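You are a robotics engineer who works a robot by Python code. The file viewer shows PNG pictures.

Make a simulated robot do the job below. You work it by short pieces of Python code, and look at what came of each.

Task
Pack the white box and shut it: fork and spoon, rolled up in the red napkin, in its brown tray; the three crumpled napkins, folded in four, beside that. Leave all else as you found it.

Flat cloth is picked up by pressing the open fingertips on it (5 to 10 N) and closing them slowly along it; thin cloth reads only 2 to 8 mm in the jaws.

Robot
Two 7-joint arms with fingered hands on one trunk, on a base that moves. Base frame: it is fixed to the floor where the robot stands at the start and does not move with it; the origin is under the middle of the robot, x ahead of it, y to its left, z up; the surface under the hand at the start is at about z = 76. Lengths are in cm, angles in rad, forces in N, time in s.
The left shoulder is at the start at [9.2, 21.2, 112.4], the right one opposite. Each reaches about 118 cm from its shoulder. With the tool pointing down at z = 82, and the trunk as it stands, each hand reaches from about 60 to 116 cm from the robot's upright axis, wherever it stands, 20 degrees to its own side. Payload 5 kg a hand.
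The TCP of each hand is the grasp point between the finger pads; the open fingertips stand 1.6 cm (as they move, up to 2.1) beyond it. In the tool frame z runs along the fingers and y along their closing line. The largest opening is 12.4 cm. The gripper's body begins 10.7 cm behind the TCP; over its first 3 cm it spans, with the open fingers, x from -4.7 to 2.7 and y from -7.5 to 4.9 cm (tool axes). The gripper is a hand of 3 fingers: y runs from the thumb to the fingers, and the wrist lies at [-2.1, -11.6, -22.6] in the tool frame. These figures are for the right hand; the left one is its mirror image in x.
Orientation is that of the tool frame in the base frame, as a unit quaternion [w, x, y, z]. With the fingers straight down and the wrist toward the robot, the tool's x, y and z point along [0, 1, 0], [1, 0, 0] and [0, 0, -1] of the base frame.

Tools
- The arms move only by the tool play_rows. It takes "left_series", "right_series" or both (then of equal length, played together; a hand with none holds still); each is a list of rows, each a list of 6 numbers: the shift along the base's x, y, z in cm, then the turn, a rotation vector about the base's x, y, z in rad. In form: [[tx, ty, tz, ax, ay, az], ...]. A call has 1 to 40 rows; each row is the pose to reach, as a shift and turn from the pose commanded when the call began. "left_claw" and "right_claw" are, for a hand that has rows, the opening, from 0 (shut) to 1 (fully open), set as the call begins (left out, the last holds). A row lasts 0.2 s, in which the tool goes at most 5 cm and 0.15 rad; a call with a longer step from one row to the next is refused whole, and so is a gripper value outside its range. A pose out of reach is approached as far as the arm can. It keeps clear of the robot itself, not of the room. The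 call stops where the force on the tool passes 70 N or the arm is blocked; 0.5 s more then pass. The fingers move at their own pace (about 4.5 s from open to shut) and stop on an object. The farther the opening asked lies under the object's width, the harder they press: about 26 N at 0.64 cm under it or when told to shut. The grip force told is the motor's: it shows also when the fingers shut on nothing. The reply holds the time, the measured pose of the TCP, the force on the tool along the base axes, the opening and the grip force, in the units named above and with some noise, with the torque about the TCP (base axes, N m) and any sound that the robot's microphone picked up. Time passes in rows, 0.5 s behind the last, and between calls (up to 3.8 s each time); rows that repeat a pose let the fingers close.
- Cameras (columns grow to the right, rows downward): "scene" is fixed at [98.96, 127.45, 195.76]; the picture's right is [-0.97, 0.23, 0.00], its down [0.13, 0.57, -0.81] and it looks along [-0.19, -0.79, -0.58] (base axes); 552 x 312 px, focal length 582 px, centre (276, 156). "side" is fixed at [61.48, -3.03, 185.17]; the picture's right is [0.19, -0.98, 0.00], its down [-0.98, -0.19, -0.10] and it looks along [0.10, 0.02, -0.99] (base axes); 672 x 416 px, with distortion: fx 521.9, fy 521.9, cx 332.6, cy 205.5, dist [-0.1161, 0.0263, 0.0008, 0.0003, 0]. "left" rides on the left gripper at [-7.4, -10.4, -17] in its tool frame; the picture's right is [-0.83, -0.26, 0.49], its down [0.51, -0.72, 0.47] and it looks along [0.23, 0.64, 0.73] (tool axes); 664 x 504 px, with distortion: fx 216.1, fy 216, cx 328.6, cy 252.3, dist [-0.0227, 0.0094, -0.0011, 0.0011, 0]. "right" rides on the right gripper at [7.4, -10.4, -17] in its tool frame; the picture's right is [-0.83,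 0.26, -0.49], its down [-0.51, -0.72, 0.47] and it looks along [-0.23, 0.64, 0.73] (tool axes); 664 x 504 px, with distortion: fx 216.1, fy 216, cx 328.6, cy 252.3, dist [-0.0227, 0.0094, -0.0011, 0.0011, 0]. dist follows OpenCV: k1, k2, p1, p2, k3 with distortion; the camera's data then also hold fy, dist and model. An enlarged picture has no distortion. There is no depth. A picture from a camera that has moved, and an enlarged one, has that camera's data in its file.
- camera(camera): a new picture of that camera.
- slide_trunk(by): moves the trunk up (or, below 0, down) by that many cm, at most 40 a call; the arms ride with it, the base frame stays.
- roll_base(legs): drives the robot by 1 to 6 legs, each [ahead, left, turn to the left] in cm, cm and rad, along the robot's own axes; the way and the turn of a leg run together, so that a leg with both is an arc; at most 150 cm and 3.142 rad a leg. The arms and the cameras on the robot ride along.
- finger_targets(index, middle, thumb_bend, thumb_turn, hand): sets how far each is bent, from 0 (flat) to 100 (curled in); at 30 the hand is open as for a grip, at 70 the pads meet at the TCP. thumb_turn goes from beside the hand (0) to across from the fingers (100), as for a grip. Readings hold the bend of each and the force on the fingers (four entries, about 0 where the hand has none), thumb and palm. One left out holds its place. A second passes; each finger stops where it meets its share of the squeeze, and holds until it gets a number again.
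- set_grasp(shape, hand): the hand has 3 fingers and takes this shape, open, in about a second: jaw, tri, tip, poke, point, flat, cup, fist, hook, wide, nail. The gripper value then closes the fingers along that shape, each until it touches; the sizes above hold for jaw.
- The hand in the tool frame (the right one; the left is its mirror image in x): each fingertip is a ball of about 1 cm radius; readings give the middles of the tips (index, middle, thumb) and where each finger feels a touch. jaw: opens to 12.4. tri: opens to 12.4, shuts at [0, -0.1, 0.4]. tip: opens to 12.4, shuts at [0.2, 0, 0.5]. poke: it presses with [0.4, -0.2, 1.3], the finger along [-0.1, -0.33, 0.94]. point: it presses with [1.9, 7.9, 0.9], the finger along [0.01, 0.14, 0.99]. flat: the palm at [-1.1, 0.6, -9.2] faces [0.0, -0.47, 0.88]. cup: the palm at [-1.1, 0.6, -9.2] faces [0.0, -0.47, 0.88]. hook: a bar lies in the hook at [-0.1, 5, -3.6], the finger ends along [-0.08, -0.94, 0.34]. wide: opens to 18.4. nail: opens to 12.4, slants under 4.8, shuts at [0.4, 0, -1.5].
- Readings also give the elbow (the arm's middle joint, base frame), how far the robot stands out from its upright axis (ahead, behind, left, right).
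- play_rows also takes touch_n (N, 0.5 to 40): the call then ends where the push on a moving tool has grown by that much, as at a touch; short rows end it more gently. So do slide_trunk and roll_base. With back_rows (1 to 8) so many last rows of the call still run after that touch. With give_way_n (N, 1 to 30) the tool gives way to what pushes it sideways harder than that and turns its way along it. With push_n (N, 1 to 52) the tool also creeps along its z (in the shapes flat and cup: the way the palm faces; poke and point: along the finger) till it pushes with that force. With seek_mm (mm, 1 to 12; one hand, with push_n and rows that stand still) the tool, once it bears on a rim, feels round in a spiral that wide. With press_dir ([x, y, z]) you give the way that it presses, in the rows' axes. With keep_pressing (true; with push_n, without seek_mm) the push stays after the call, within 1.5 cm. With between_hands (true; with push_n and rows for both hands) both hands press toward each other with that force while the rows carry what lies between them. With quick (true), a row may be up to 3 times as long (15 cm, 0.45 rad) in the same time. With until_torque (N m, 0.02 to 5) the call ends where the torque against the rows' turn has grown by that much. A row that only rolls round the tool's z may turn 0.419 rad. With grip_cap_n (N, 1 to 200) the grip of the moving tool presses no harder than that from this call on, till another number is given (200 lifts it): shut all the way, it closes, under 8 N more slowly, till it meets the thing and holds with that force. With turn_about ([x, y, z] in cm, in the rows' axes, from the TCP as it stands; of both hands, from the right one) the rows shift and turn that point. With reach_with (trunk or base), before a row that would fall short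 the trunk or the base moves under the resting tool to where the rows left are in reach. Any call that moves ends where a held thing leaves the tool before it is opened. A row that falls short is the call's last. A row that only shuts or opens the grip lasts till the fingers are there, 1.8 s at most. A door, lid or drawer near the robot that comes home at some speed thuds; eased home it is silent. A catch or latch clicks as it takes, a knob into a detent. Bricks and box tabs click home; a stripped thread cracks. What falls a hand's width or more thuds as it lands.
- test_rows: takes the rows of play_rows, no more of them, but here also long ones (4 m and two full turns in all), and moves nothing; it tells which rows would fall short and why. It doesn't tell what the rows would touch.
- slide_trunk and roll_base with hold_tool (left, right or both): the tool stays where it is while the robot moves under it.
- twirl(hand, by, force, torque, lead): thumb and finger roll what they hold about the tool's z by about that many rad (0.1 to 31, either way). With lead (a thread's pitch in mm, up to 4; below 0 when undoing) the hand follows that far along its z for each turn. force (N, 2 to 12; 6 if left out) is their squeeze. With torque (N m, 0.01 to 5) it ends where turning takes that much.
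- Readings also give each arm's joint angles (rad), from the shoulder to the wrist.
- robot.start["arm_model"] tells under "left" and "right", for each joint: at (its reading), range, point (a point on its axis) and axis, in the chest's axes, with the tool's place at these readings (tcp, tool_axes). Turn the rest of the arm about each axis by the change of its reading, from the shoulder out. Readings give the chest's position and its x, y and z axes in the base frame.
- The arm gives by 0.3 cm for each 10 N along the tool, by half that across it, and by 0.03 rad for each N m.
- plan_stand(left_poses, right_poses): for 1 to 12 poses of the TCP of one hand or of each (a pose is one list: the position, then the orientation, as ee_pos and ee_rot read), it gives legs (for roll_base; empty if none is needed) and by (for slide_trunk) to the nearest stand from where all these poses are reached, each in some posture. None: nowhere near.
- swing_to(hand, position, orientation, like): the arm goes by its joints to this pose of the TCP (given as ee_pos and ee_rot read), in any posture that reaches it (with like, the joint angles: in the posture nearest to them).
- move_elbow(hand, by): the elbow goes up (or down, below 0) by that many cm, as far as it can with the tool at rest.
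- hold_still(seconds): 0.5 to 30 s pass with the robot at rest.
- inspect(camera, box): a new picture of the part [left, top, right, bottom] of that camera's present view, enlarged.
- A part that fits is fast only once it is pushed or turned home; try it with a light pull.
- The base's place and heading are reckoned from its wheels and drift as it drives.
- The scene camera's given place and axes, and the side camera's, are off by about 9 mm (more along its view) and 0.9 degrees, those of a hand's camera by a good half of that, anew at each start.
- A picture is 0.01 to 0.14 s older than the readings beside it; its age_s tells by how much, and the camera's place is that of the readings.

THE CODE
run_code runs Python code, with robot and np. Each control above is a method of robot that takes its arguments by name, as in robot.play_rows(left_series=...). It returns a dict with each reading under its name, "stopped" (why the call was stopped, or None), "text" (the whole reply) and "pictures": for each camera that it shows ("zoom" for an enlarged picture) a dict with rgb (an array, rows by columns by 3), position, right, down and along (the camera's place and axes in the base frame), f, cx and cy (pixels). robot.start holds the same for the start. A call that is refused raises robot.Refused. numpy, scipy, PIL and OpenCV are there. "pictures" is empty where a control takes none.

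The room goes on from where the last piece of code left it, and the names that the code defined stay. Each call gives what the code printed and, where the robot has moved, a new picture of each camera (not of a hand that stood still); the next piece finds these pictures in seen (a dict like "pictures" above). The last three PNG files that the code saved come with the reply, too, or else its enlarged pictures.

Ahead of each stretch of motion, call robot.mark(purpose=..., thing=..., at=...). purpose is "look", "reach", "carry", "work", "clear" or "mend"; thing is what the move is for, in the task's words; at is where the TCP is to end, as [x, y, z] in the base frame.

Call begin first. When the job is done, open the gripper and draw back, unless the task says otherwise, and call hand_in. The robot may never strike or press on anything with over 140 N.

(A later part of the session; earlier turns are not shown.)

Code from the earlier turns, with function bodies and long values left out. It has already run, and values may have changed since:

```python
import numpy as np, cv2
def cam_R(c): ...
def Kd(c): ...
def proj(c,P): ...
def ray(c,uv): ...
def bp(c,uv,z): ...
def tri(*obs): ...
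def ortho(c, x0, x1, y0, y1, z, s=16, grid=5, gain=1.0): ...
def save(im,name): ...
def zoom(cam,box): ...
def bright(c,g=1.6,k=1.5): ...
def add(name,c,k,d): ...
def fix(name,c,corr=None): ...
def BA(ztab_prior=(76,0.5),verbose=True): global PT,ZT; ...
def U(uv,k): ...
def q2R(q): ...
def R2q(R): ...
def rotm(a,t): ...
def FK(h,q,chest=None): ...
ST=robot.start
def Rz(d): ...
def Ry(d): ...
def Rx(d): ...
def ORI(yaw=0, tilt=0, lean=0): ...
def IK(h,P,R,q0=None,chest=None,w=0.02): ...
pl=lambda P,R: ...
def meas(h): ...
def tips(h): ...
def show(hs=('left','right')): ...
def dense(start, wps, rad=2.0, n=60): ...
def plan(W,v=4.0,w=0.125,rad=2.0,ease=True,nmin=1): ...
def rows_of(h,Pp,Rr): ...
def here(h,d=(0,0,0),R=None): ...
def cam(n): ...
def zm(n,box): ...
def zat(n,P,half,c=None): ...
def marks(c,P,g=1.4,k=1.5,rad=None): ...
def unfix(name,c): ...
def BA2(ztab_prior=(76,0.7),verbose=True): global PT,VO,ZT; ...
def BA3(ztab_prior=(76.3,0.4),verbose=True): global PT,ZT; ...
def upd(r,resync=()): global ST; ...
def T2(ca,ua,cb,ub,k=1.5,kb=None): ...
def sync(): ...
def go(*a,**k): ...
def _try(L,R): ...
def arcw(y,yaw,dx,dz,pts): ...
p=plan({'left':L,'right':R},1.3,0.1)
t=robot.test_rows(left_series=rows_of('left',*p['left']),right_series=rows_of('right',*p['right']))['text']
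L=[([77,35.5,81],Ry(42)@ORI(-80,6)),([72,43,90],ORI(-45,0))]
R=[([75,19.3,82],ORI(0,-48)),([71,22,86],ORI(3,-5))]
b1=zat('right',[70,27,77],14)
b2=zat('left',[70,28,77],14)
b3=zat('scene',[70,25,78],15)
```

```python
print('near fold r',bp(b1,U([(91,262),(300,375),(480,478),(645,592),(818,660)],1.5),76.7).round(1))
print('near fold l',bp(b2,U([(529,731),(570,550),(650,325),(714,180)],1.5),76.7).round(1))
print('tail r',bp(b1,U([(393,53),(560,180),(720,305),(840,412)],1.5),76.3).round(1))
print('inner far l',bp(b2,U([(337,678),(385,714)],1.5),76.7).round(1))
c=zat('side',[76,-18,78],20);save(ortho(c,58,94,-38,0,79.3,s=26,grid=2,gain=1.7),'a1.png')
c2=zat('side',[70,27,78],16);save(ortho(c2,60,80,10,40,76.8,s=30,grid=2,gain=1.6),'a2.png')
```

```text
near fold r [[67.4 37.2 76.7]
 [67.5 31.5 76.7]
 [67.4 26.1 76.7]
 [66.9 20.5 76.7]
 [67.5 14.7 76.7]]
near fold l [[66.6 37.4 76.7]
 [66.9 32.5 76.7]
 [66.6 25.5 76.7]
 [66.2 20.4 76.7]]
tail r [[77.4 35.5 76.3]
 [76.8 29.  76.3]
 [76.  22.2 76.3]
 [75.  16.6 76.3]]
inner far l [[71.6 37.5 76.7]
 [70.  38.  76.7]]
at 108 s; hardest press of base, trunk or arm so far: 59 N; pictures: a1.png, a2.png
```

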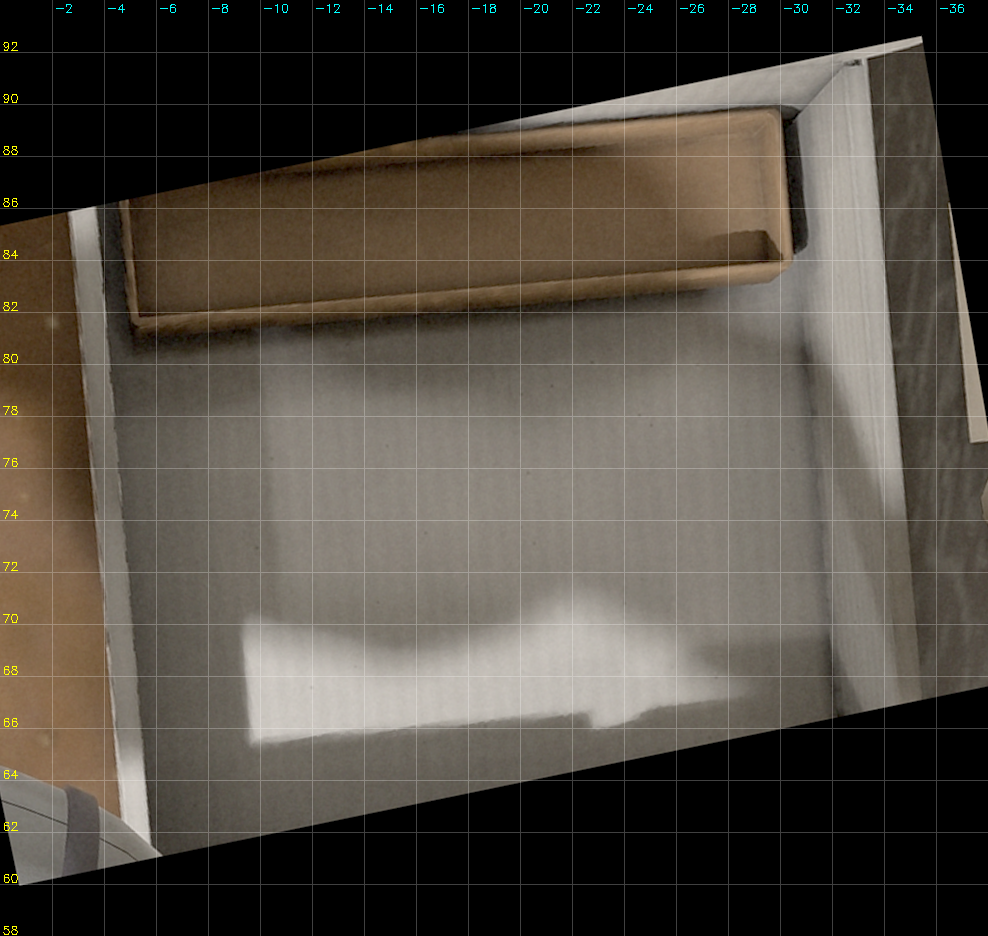

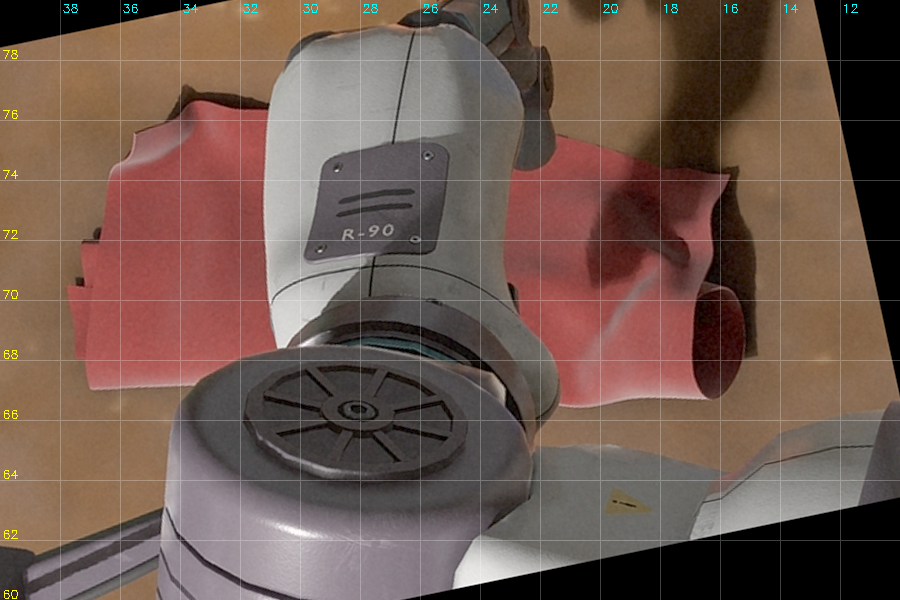

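```python
robot.mark(purpose='reach',thing='rolled red napkin with fork and spoon',at=[69.6,27,78.25])
go(R=[([69.7,27,82],ORI(-3)),([69.7,27,78.25],ORI(-4))],v=1.8)
go(R=[here('right')],rc=0,grip_cap_n=18,hold=9);print(ST['right_fingertips'],ST.get('right_touch'))
b1=zat('right',[70,27,77],14);save(bright(b1,1.7),'a1.png')
b2=zat('left',[70,28,77],14);save(bright(b2,1.7),'a2.png')
```

```text
t 109.9 stopped None
right P [69.74, 26.96, 78.28] cmd [69.7  27.   78.25] rerr [-0.003  0.006  0.005] F [0.0, 0.3, -0.2] w 5.44 g 0.0 ff [0.0, 0.1, 0.1, 0.1, 0.1, 0.1] el [47.41, -17.3, 101.62]
  > right joints allow a turn about the tool's z of: [1.396, -3.665]
  > hardest press of base, trunk or arm so far: 59 N
  > stops so far: 1
t 114.2 stopped None
right P [69.65, 27.09, 78.26] cmd [69.7  27.   78.25] rerr [ 0.001 -0.001  0.003] F [0.0, 0.2, -0.4] w 0.0 g 17.9 ff [1.3, 0.4, 0.0, 0.0, 2.6, 0.0] el [47.31, -17.3, 101.5]
  > right joints allow a turn about the tool's z of: [1.396, -3.665]
  > hardest press of base, trunk or arm so far: 59 N
  > stops so far: 1
[[0.46, 0.33, 0.5], [-1.58, 0.5, 0.47], [-0.09, -1.73, 0.42]] [[0.51, -0.58, 0.44], [-1.69, -0.4, 0.31], [-0.03, -0.83, 0.36]]
at 115 s; hardest press of base, trunk or arm so far: 59 N; pictures: scene, right, side, a1.png, a2.png
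```

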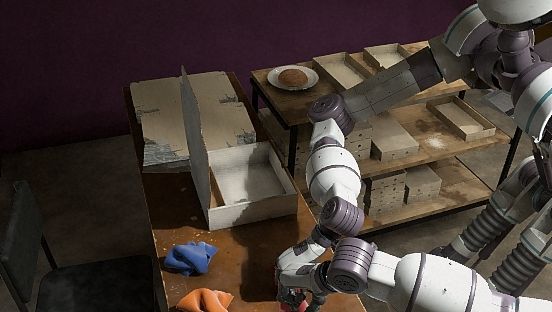

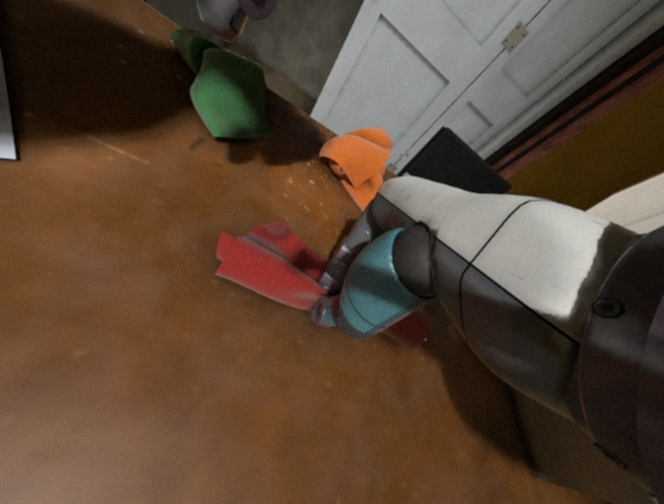

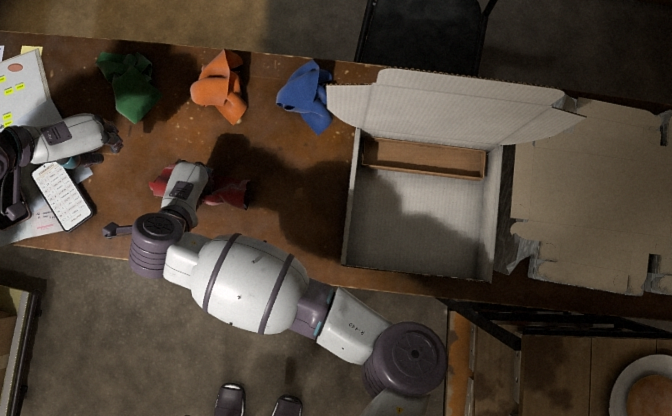

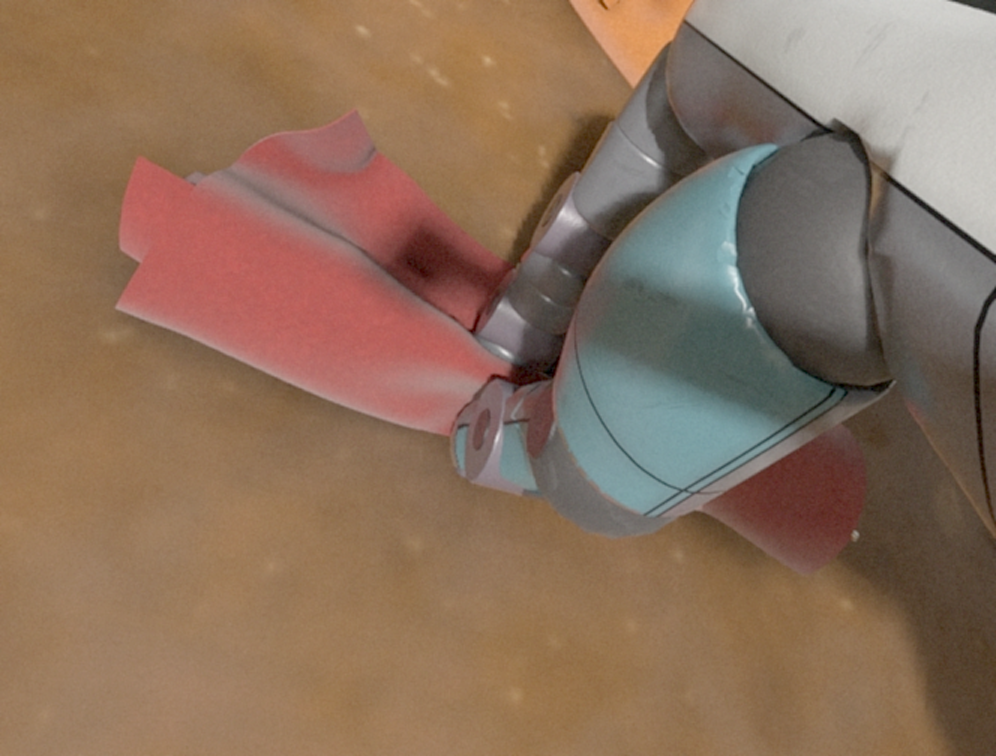

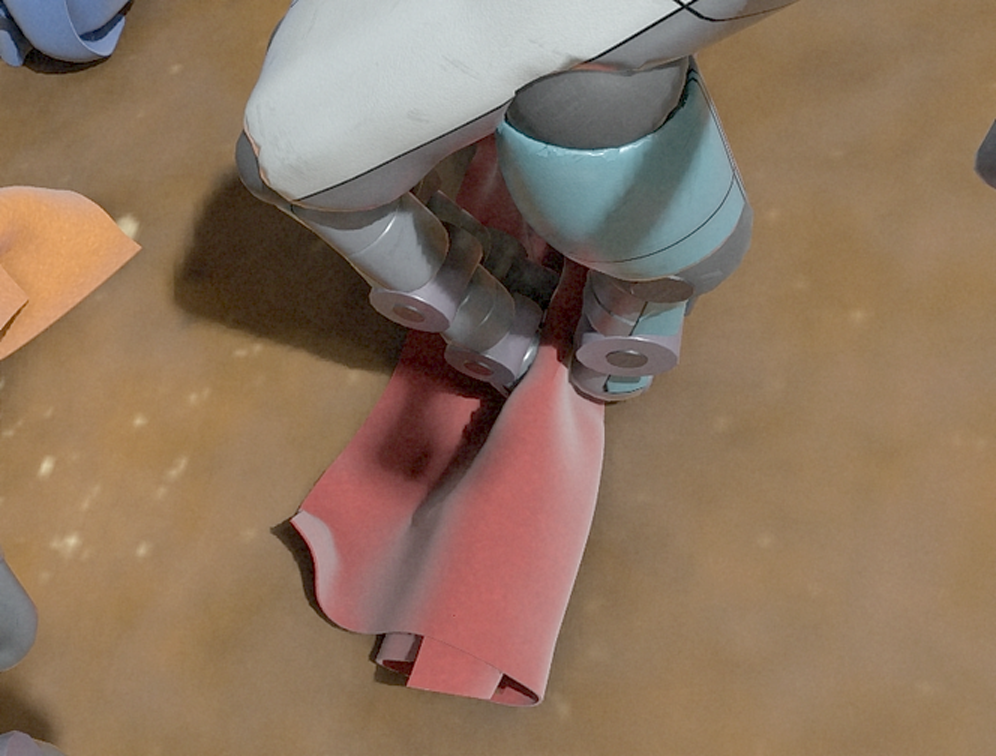

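```python
robot.mark(purpose='work',thing='finish rolling the red napkin: draw its tail under',at=[74,27,78.8])
go(R=[here('right',(-0.5,0,5))],v=1.0);print(ST['right_fingertips'],ST.get('right_touch'))
b1=zat('right',[70,27,81],14);save(bright(b1,1.7),'a1.png')
b2=zat('left',[70,28,81],14);save(bright(b2,1.7),'a2.png')
b3=zat('scene',[70,23,80],15);save(bright(b3,1.7,2),'a3.png')
```

```text
t 117.3 stopped None
right P [69.23, 26.95, 83.3] cmd [69.2  27.   83.25] rerr [-0.001  0.001 -0.001] F [0.0, 0.3, -1.2] w 0.0 g 18.0 ff [1.2, 0.4, 0.0, 0.0, 2.6, 0.0] el [48.28, -17.59, 103.41]
  > right joints allow a turn about the tool's z of: [1.571, -3.84]
  > hardest press of base, trunk or arm so far: 59 N
  > stops so far: 1
[[0.46, 0.33, 0.5], [-1.59, 0.36, 0.54], [-0.09, -1.73, 0.42]] [[0.51, -0.58, 0.39], None, [-0.16, -0.8, 0.3]]
at 117 s; hardest press of base, trunk or arm so far: 59 N; pictures: scene, right, side, a1.png, a2.png, a3.png
```

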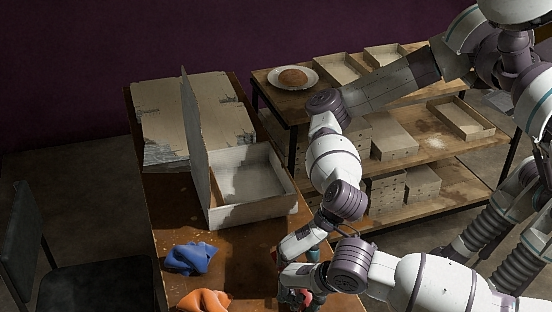

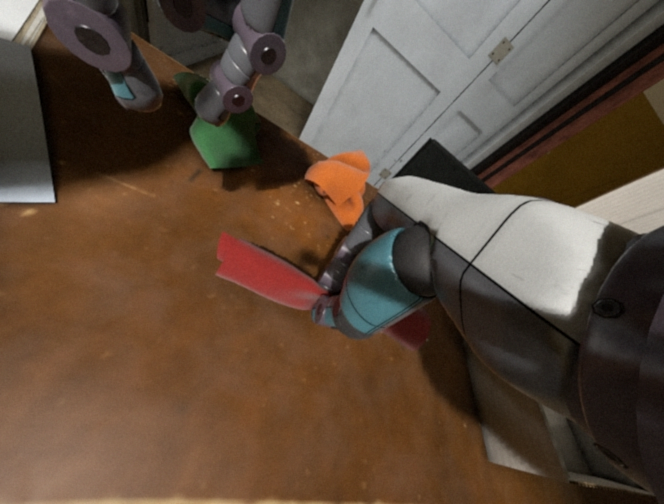

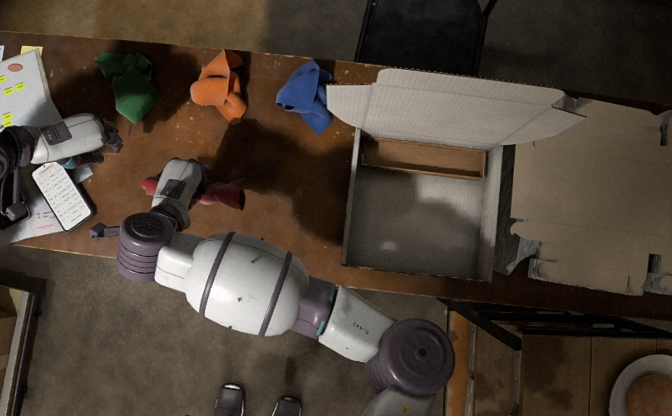

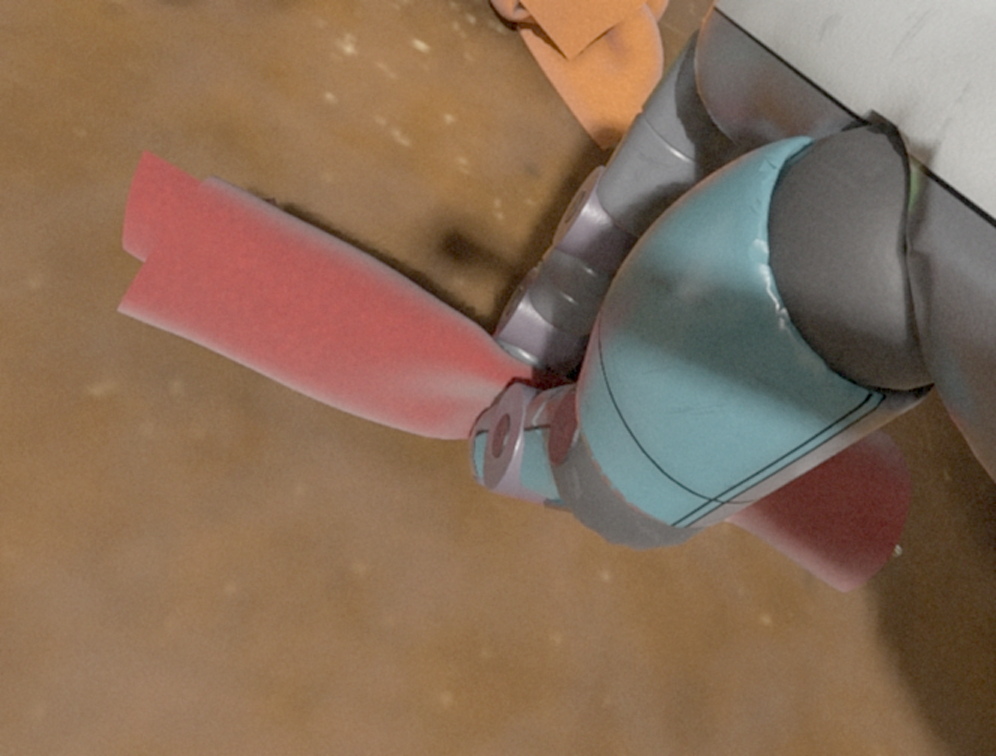

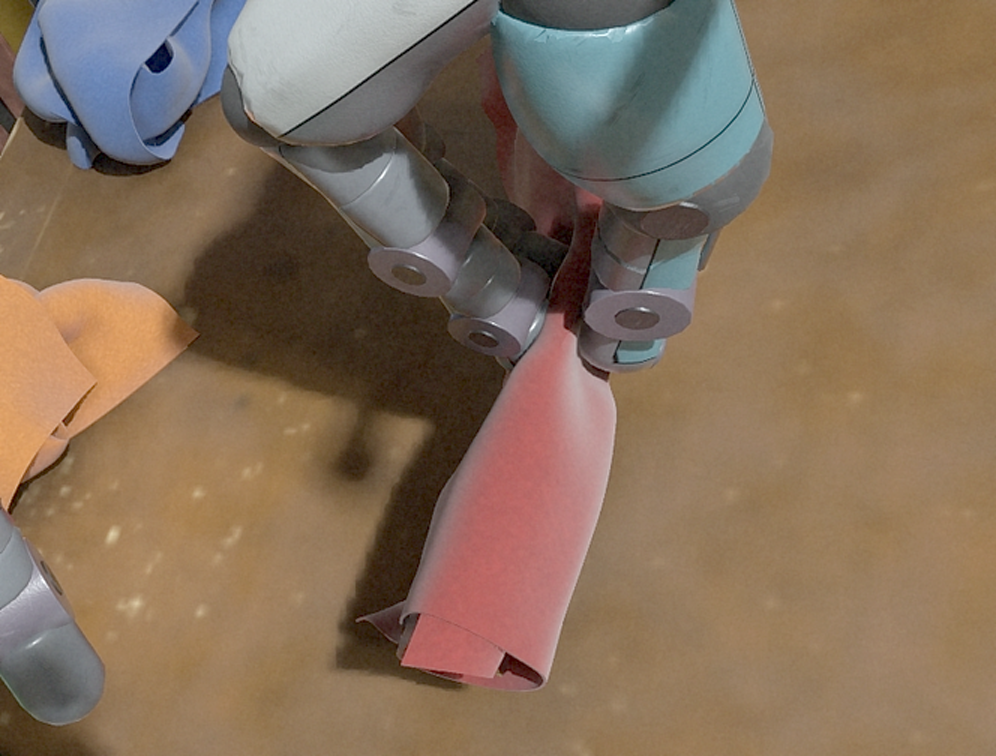

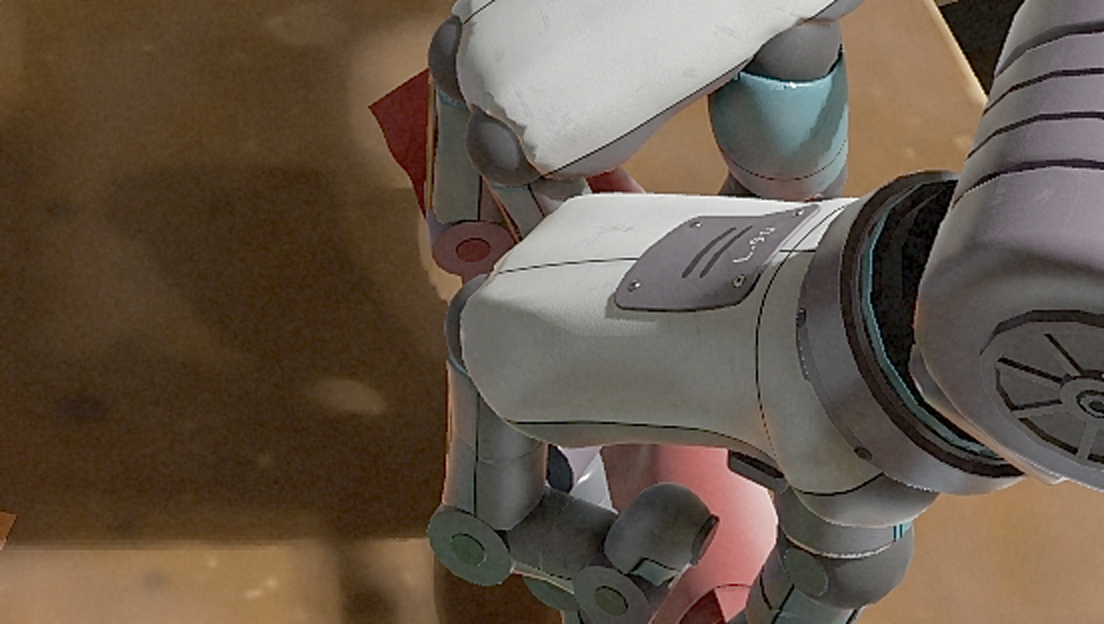

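```python
go(R=[([69.6,27,82.4],ORI(-3,-24)),([73.5,27,80.2],ORI(-2,-20)),([77,27,78.6],ORI(0,-4))],v=1.1,w=0.09);print(ST['right_fingertips'],ST.get('right_touch'))
b1=zat('right',[77,27,78],14);save(bright(b1,1.7),'a1.png')
b2=zat('left',[77,28,78],14);save(bright(b2,1.7),'a2.png')
b3=zat('scene',[77,22,78],13);save(bright(b3,1.7,2),'a3.png')
```

```text
t 120.5 stopped None
right P [76.98, 27.05, 78.66] cmd [77.  27.  78.6] rerr [ 0.003 -0.002 -0.007] F [-0.3, 0.2, -1.0] w 0.0 g 18.4 ff [1.2, 0.3, 0.1, 0.1, 4.2, 0.0] el [48.51, -15.32, 103.1]
  > right joints allow a turn about the tool's z of: [0.873, -2.443]
  > hardest press of base, trunk or arm so far: 59 N
  > stops so far: 1
[[0.46, 0.33, 0.5], [-1.59, 0.36, 0.54], [-0.09, -1.73, 0.42]] [[0.48, -0.53, 0.29], [-1.69, -0.47, 0.2], [-0.06, -0.79, 0.42]]
at 122 s; hardest press of base, trunk or arm so far: 59 N; pictures: scene, right, side, a1.png, a2.png, a3.png
```

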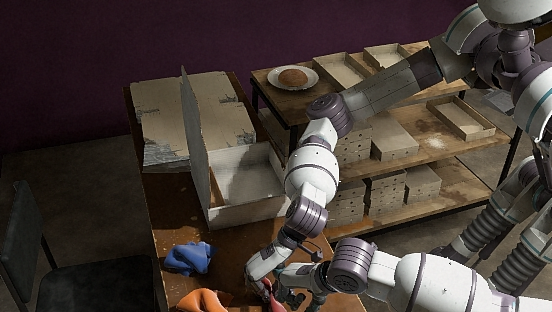

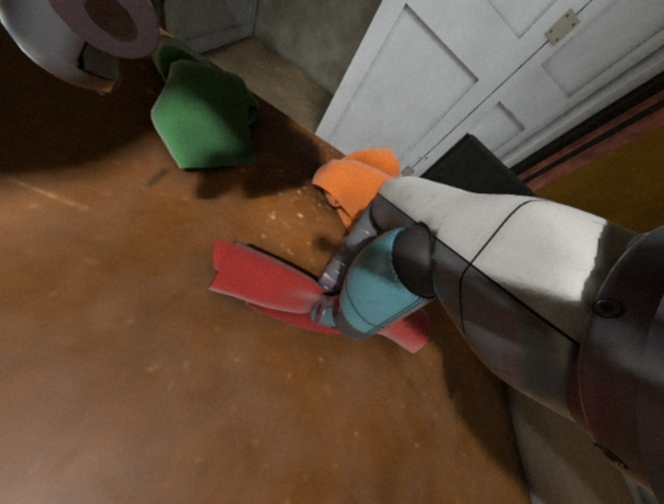

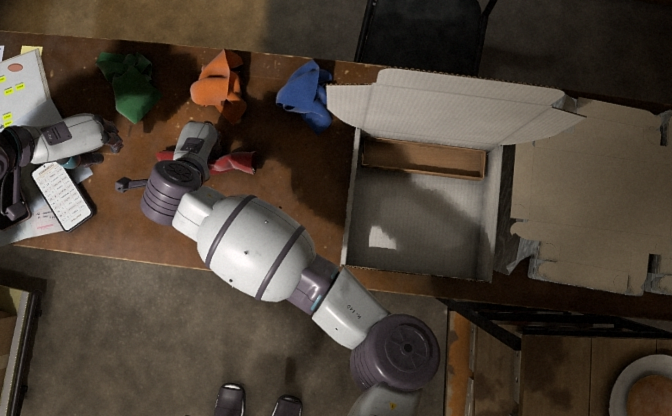

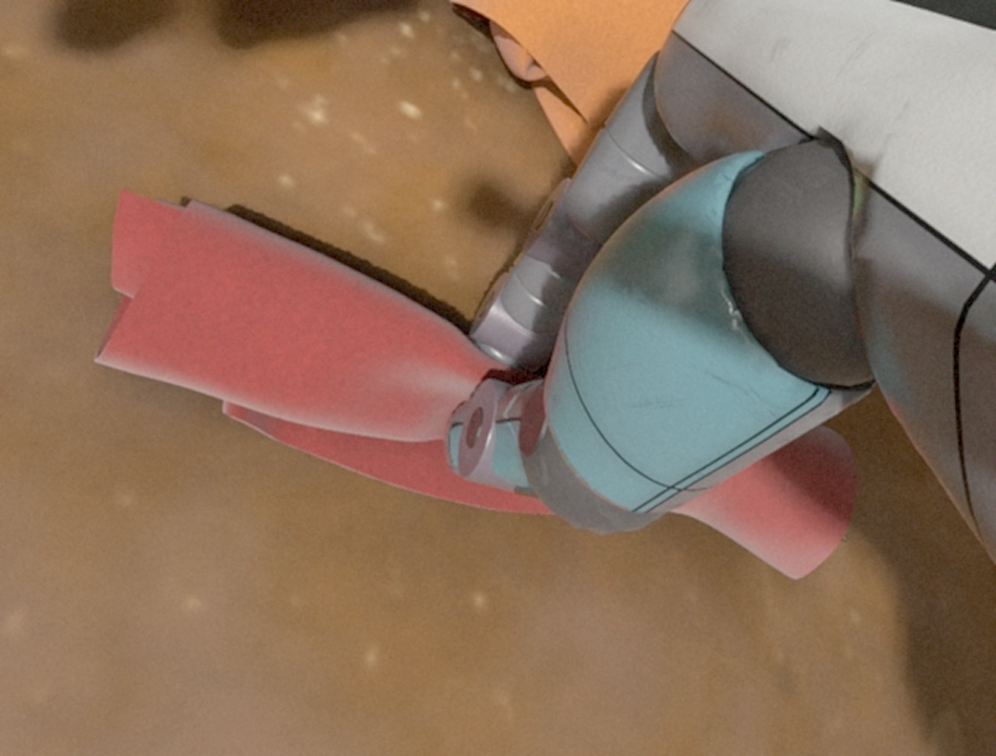

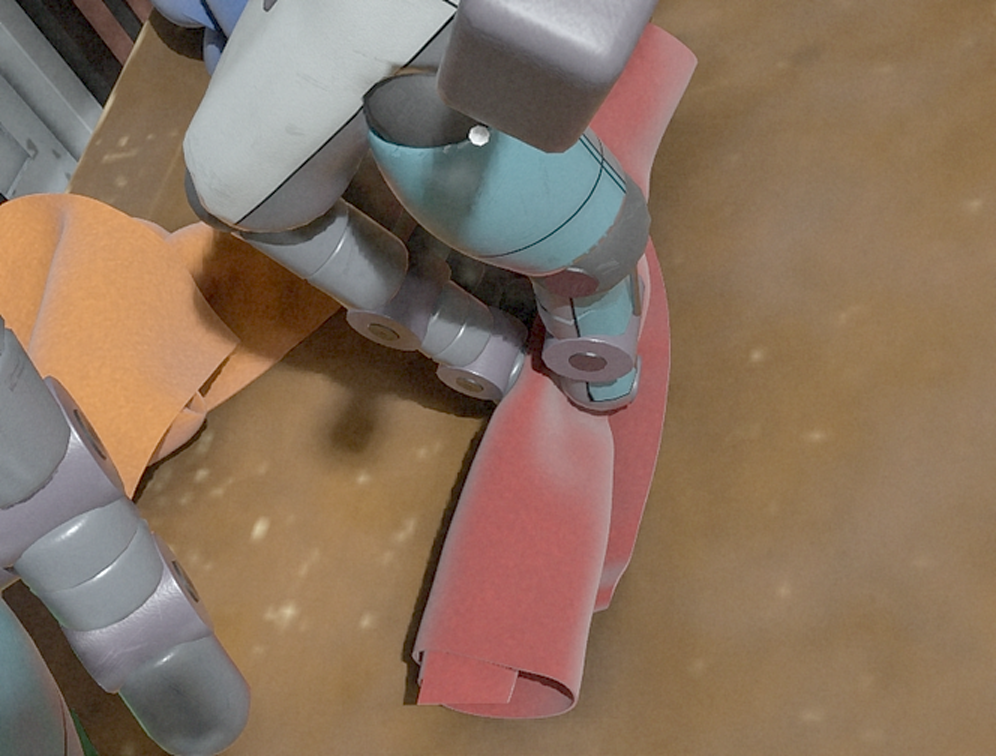

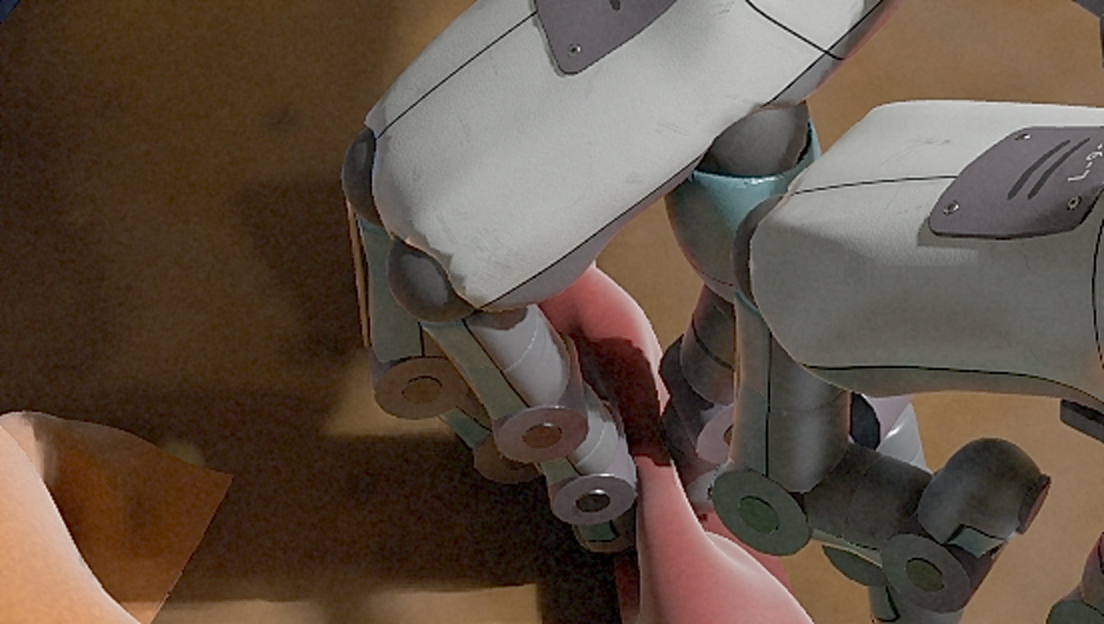

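```python
print('left end',bp(b1,U([(122,190),(96,361)],1.5),77.6).round(1),bp(b2,U([(420,700),(578,700)],1.5),77.6).round(1))
print('right end',bp(b1,U([(798,578),(855,480),(828,428)],1.5),78).round(1))
c2=zat('side',[77,25,78],16);save(ortho(c2,68,86,10,42,77.8,s=30,grid=2,gain=1.6),'a2.png')
W=[([76,25,88],ORI(1,4)),([75,5,92],ORI(4,16)),([75,-17.9,90],ORI(5,24)),([77.5,-17.9,83.6],ORI(5,26)),([85.4,-17.4,81.8],ORI(5,30))]
q=None
for P,R in W:
    q,e,el=IK('right',np.array(P),R,q0=q);print(P,q.round(2),round(e,2),FK('right',q)[2][3:6].round(0).tolist())
go(R=W,test=True)
```

```text
left end [[76.7 38.1 77.6]
 [72.7 36.2 77.6]] [[75.8 37.4 77.6]
 [71.8 36.3 77.6]]
right end [[75.9 15.4 78. ]
 [80.2 13.  78. ]
 [81.6 14.4 78. ]]
[76, 25, 88] [ 1.56  0.28 -1.36  1.68  0.46 -1.49  1.3 ] 0.0 [[49.0, -19.0, 106.0], [56.0, -6.0, 106.0], [63.0, 23.0, 110.0]]
[75, 5, 92] [ 1.47  0.73 -1.27  2.04  0.32 -1.31  1.23] 0.0 [[40.0, -39.0, 107.0], [48.0, -26.0, 107.0], [58.0, 2.0, 110.0]]
[75, -17.9, 90] [ 0.88  1.02 -0.64  2.05  0.31 -0.88  0.9 ] 0.0 [[21.0, -49.0, 103.0], [33.0, -42.0, 103.0], [56.0, -22.0, 106.0]]
[77.5, -17.9, 83.6] [ 0.82  0.93 -0.65  1.92  0.18 -0.75  0.91] 0.0 [[21.0, -47.0, 99.0], [34.0, -40.0, 97.0], [57.0, -22.0, 99.0]]
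[85.4, -17.4, 81.8] [ 0.92  0.8  -0.68  1.7   0.12 -0.63  0.87] 0.0 [[25.0, -42.0, 96.0], [39.0, -37.0, 94.0], [64.0, -21.0, 96.0]]
18 rows: every row is in reach
right fingertips at the last pose, as now bent (base frame): [[85.9, -16.9, 81.4], [86.2, -19.0, 81.5], [84.2, -17.7, 80.5]]
at 127 s; hardest press of base, trunk or arm so far: 59 N; pictures: scene, side, a2.png
```

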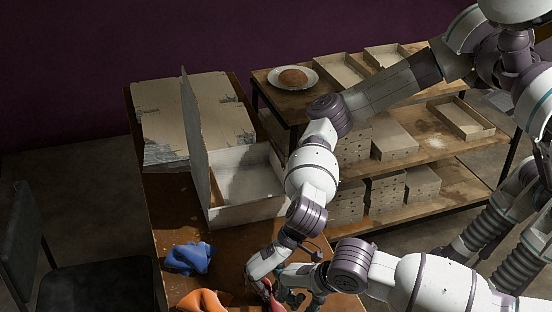

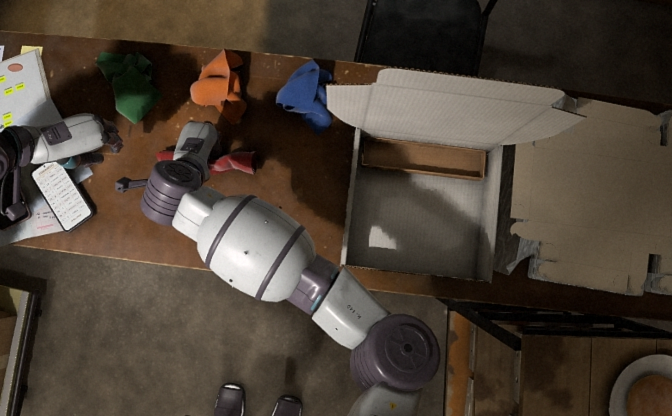

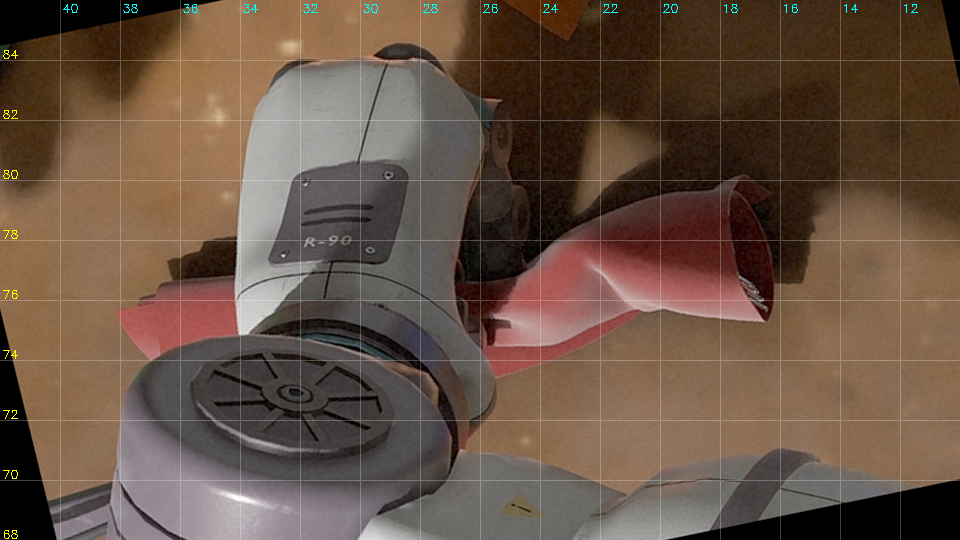

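```python
robot.mark(purpose='carry',thing='rolled red napkin into the brown tray',at=[86.5,-17.4,81.8])
go(R=[here('right',(0,0,-0.3))],quiet=True)
go(R=[([76,25,89],ORI(-1,2)),([75,8,92.5],ORI(-3,10)),([75,-15,91.5],ORI(-5,18))],v=3,rad=4);print(ST['right_fingertips'],ST.get('right_touch'))
b1=zat('right',[79,-16,84],18);save(bright(b1,1.7),'a1.png')
b2=zat('left',[77,-15,87],16);save(bright(b2,1.7),'a2.png')
b3=zat('scene',[78,-15,86],20);save(bright(b3,1.7,2),'a3.png')
```

```text
t 131.8 stopped None
right P [75.03, -15.04, 91.41] cmd [ 75.  -15.   91.5] rerr [-0.004 -0.003 -0.004] F [0.1, 0.2, -1.0] w 0.0 g 18.3 ff [1.2, 0.3, 0.0, 0.0, 4.5, 0.0] el [29.19, -49.9, 113.31]
  > right joints allow a turn about the tool's z of: [1.745, -4.189]
  > hardest press of base, trunk or arm so far: 59 N
  > stops so far: 1
[[0.46, 0.33, 0.5], [-1.59, 0.36, 0.54], [-0.09, -1.73, 0.42]] [[0.49, -0.62, 0.27], [-1.75, -0.42, 0.19], [-0.07, -0.79, 0.4]]
at 132 s; hardest press of base, trunk or arm so far: 59 N; pictures: scene, right, side, a1.png, a2.png, a3.png
```

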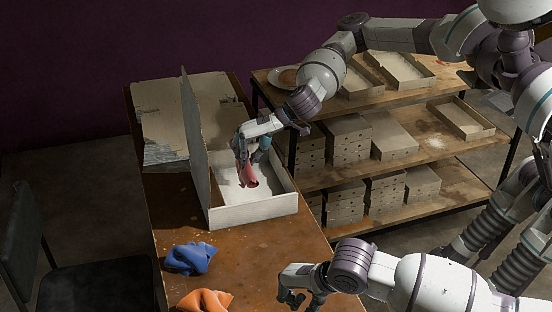

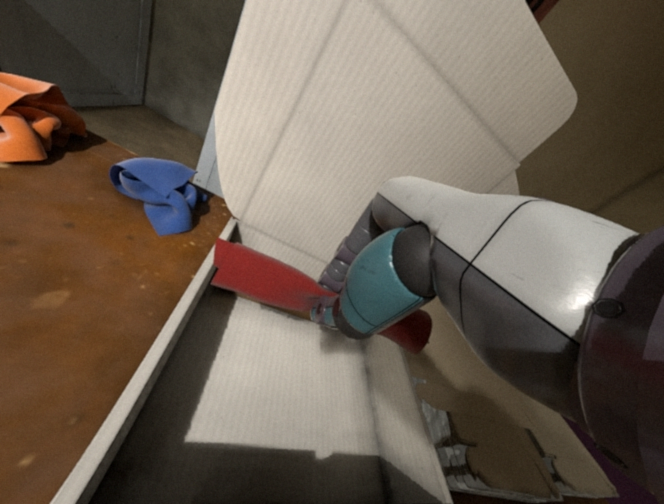

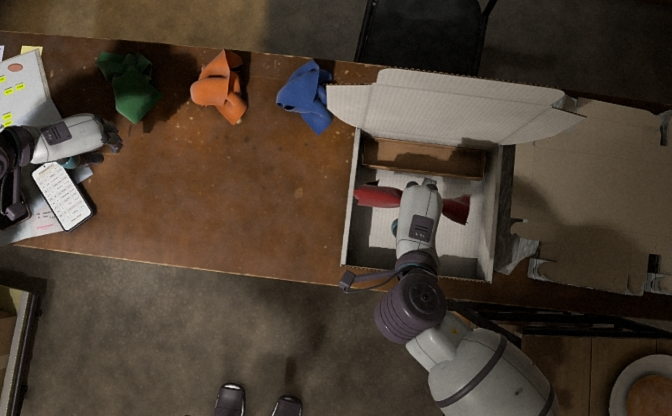

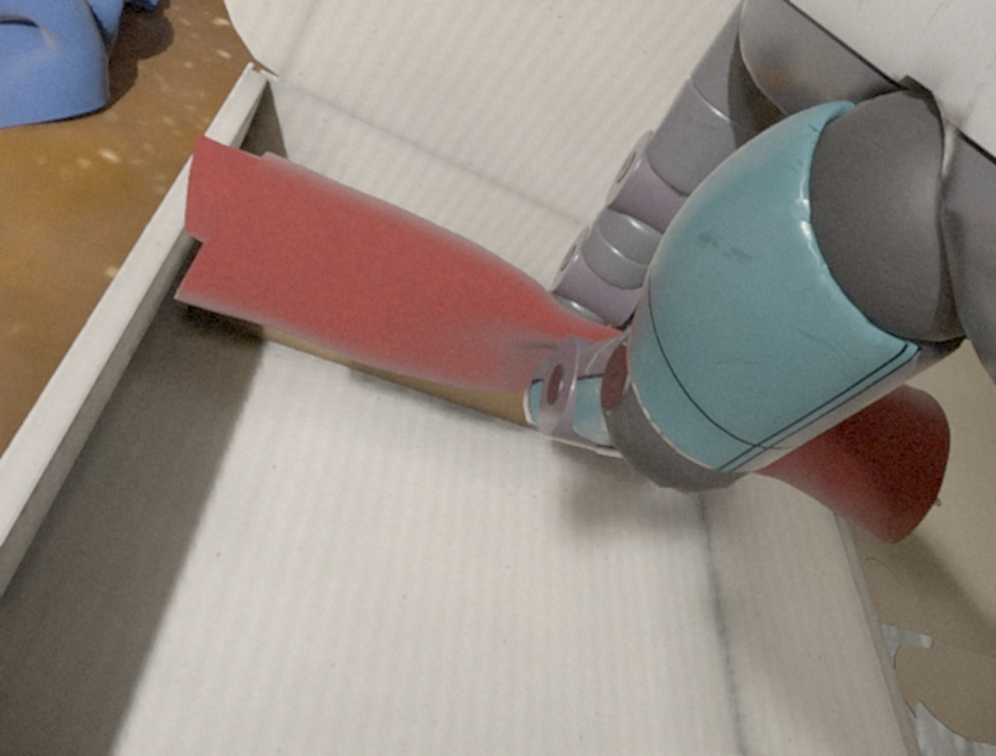

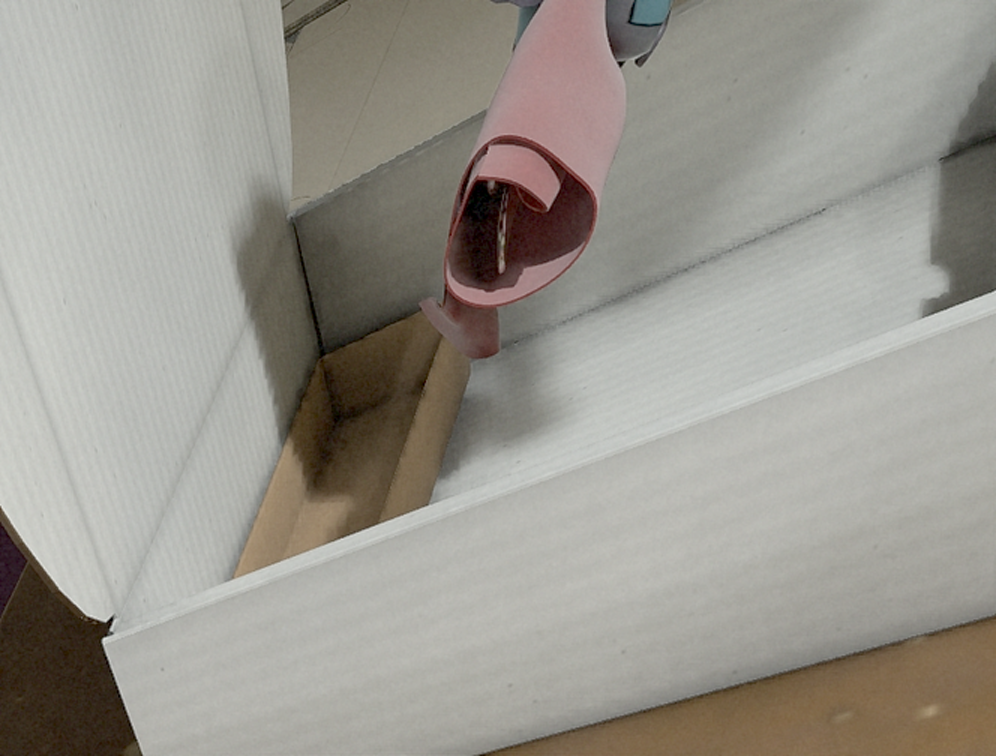

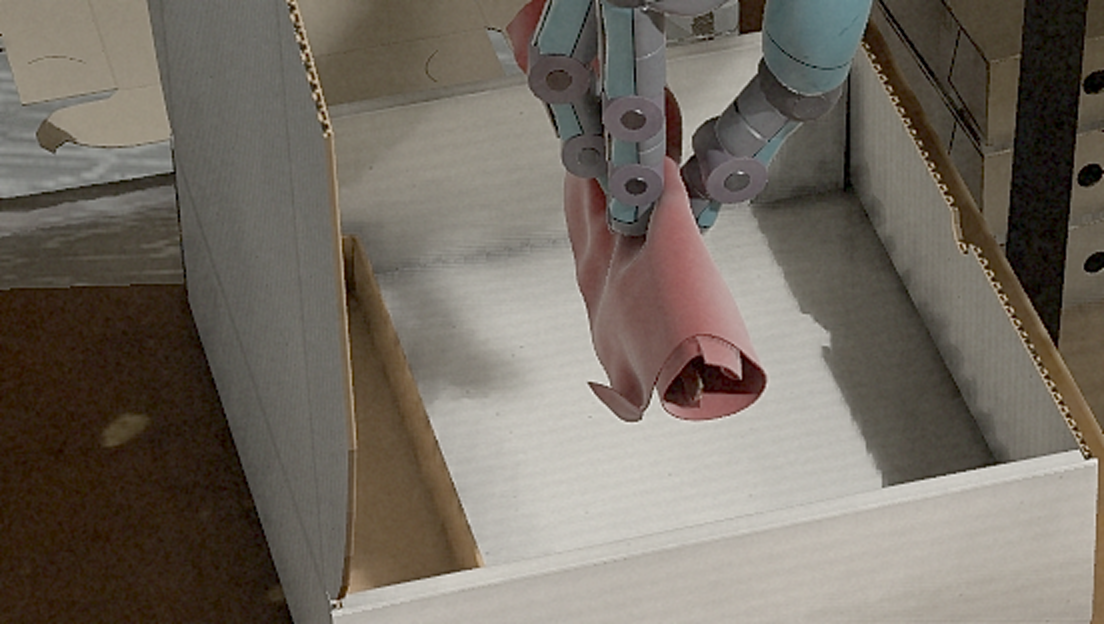

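```python
print('left end centre',T2(b2,(521,221),b3,(711,378),1.5,2),'bottom',T2(b2,(490,306),b3,(700,419),1.5,2),'tail',T2(b2,(420,302),b3,(588,383),1.5,2))
print('tray FR top',T2(b2,(440,338),b3,(356,238),1.5,2))
c2=zat('side',[80,-17,84],18);save(ortho(c2,66,90,-32,0,90,s=28,grid=2,gain=1.6),'a2.png')
print('tray front rim (scene)',bp(b3,U([(356,238),(420,405),(483,567)],2),79.3).round(1))
print('tray (left cam)',bp(b2,U([(323,358),(440,338),(380,520)],1.5),79.3).round(1))
```

```text
left end centre (array([73.96, -6.09, 89.39]), [array([-1.5,  2.8]), array([ 0.7, -1.1])]) bottom (array([74.61, -5.2 , 88.23]), [array([ 0.8, -1.6]), array([-0.3,  0.6])]) tail (array([77.81, -9.04, 87.51]), [array([-0.7,  1.6]), array([ 0.4, -0.8])])
tray FR top (array([ 83.9 , -29.83,  79.01]), [array([  5.4, -11.7]), array([-3.4,  6.5])])
tray front rim (scene) [[ 83.6 -30.2  79.3]
 [ 82.7 -19.3  79.3]
 [ 81.8  -9.6  79.3]]
tray (left cam) [[ 89.5 -30.4  79.3]
 [ 83.6 -27.8  79.3]
 [ 82.3 -14.7  79.3]]
at 132 s; hardest press of base, trunk or arm so far: 59 N; pictures: a2.png
```

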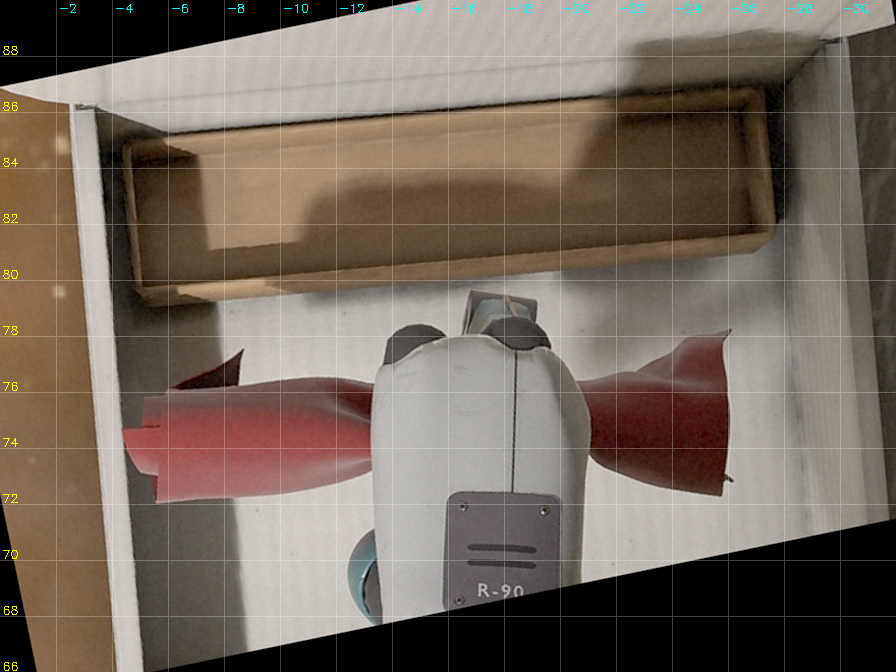

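```python
go(R=[([77,-17.9,84.8],ORI(-3,26)),([80.5,-17.7,83.0],ORI(-3,31)),([84.5,-17.4,82.8],ORI(-3,34))],v=1.8,quiet=True)
go(R=[([86.2,-17.3,82.6],None),([86.3,-17.3,81.5],None)],v=0.6,rad=0.5,touch_n=3)
b1=zat('right',[85,-15,80],16);save(bright(b1,1.7),'a1.png')
b2=zat('side',[85,-17,80],16);save(bright(b2,1.7),'a2.png')
b3=zat('scene',[85,-15,80],16);save(bright(b3,1.7,2),'a3.png')
```

```text
t 136.1 stopped None
right P [86.23, -17.3, 81.54] cmd [ 86.3 -17.3  81.5] rerr [0.004 0.003 0.005] F [0.1, 0.1, -1.0] w 0.0 g 18.0 ff [1.0, 0.4, 0.1, 0.0, 6.1, 0.0] el [30.99, -45.49, 105.7]
  > right joints allow a turn about the tool's z of: [2.793, -5.585]
  > hardest press of base, trunk or arm so far: 59 N
  > stops so far: 1
at 136 s; hardest press of base, trunk or arm so far: 59 N; pictures: scene, right, side, a1.png, a2.png, a3.png
```

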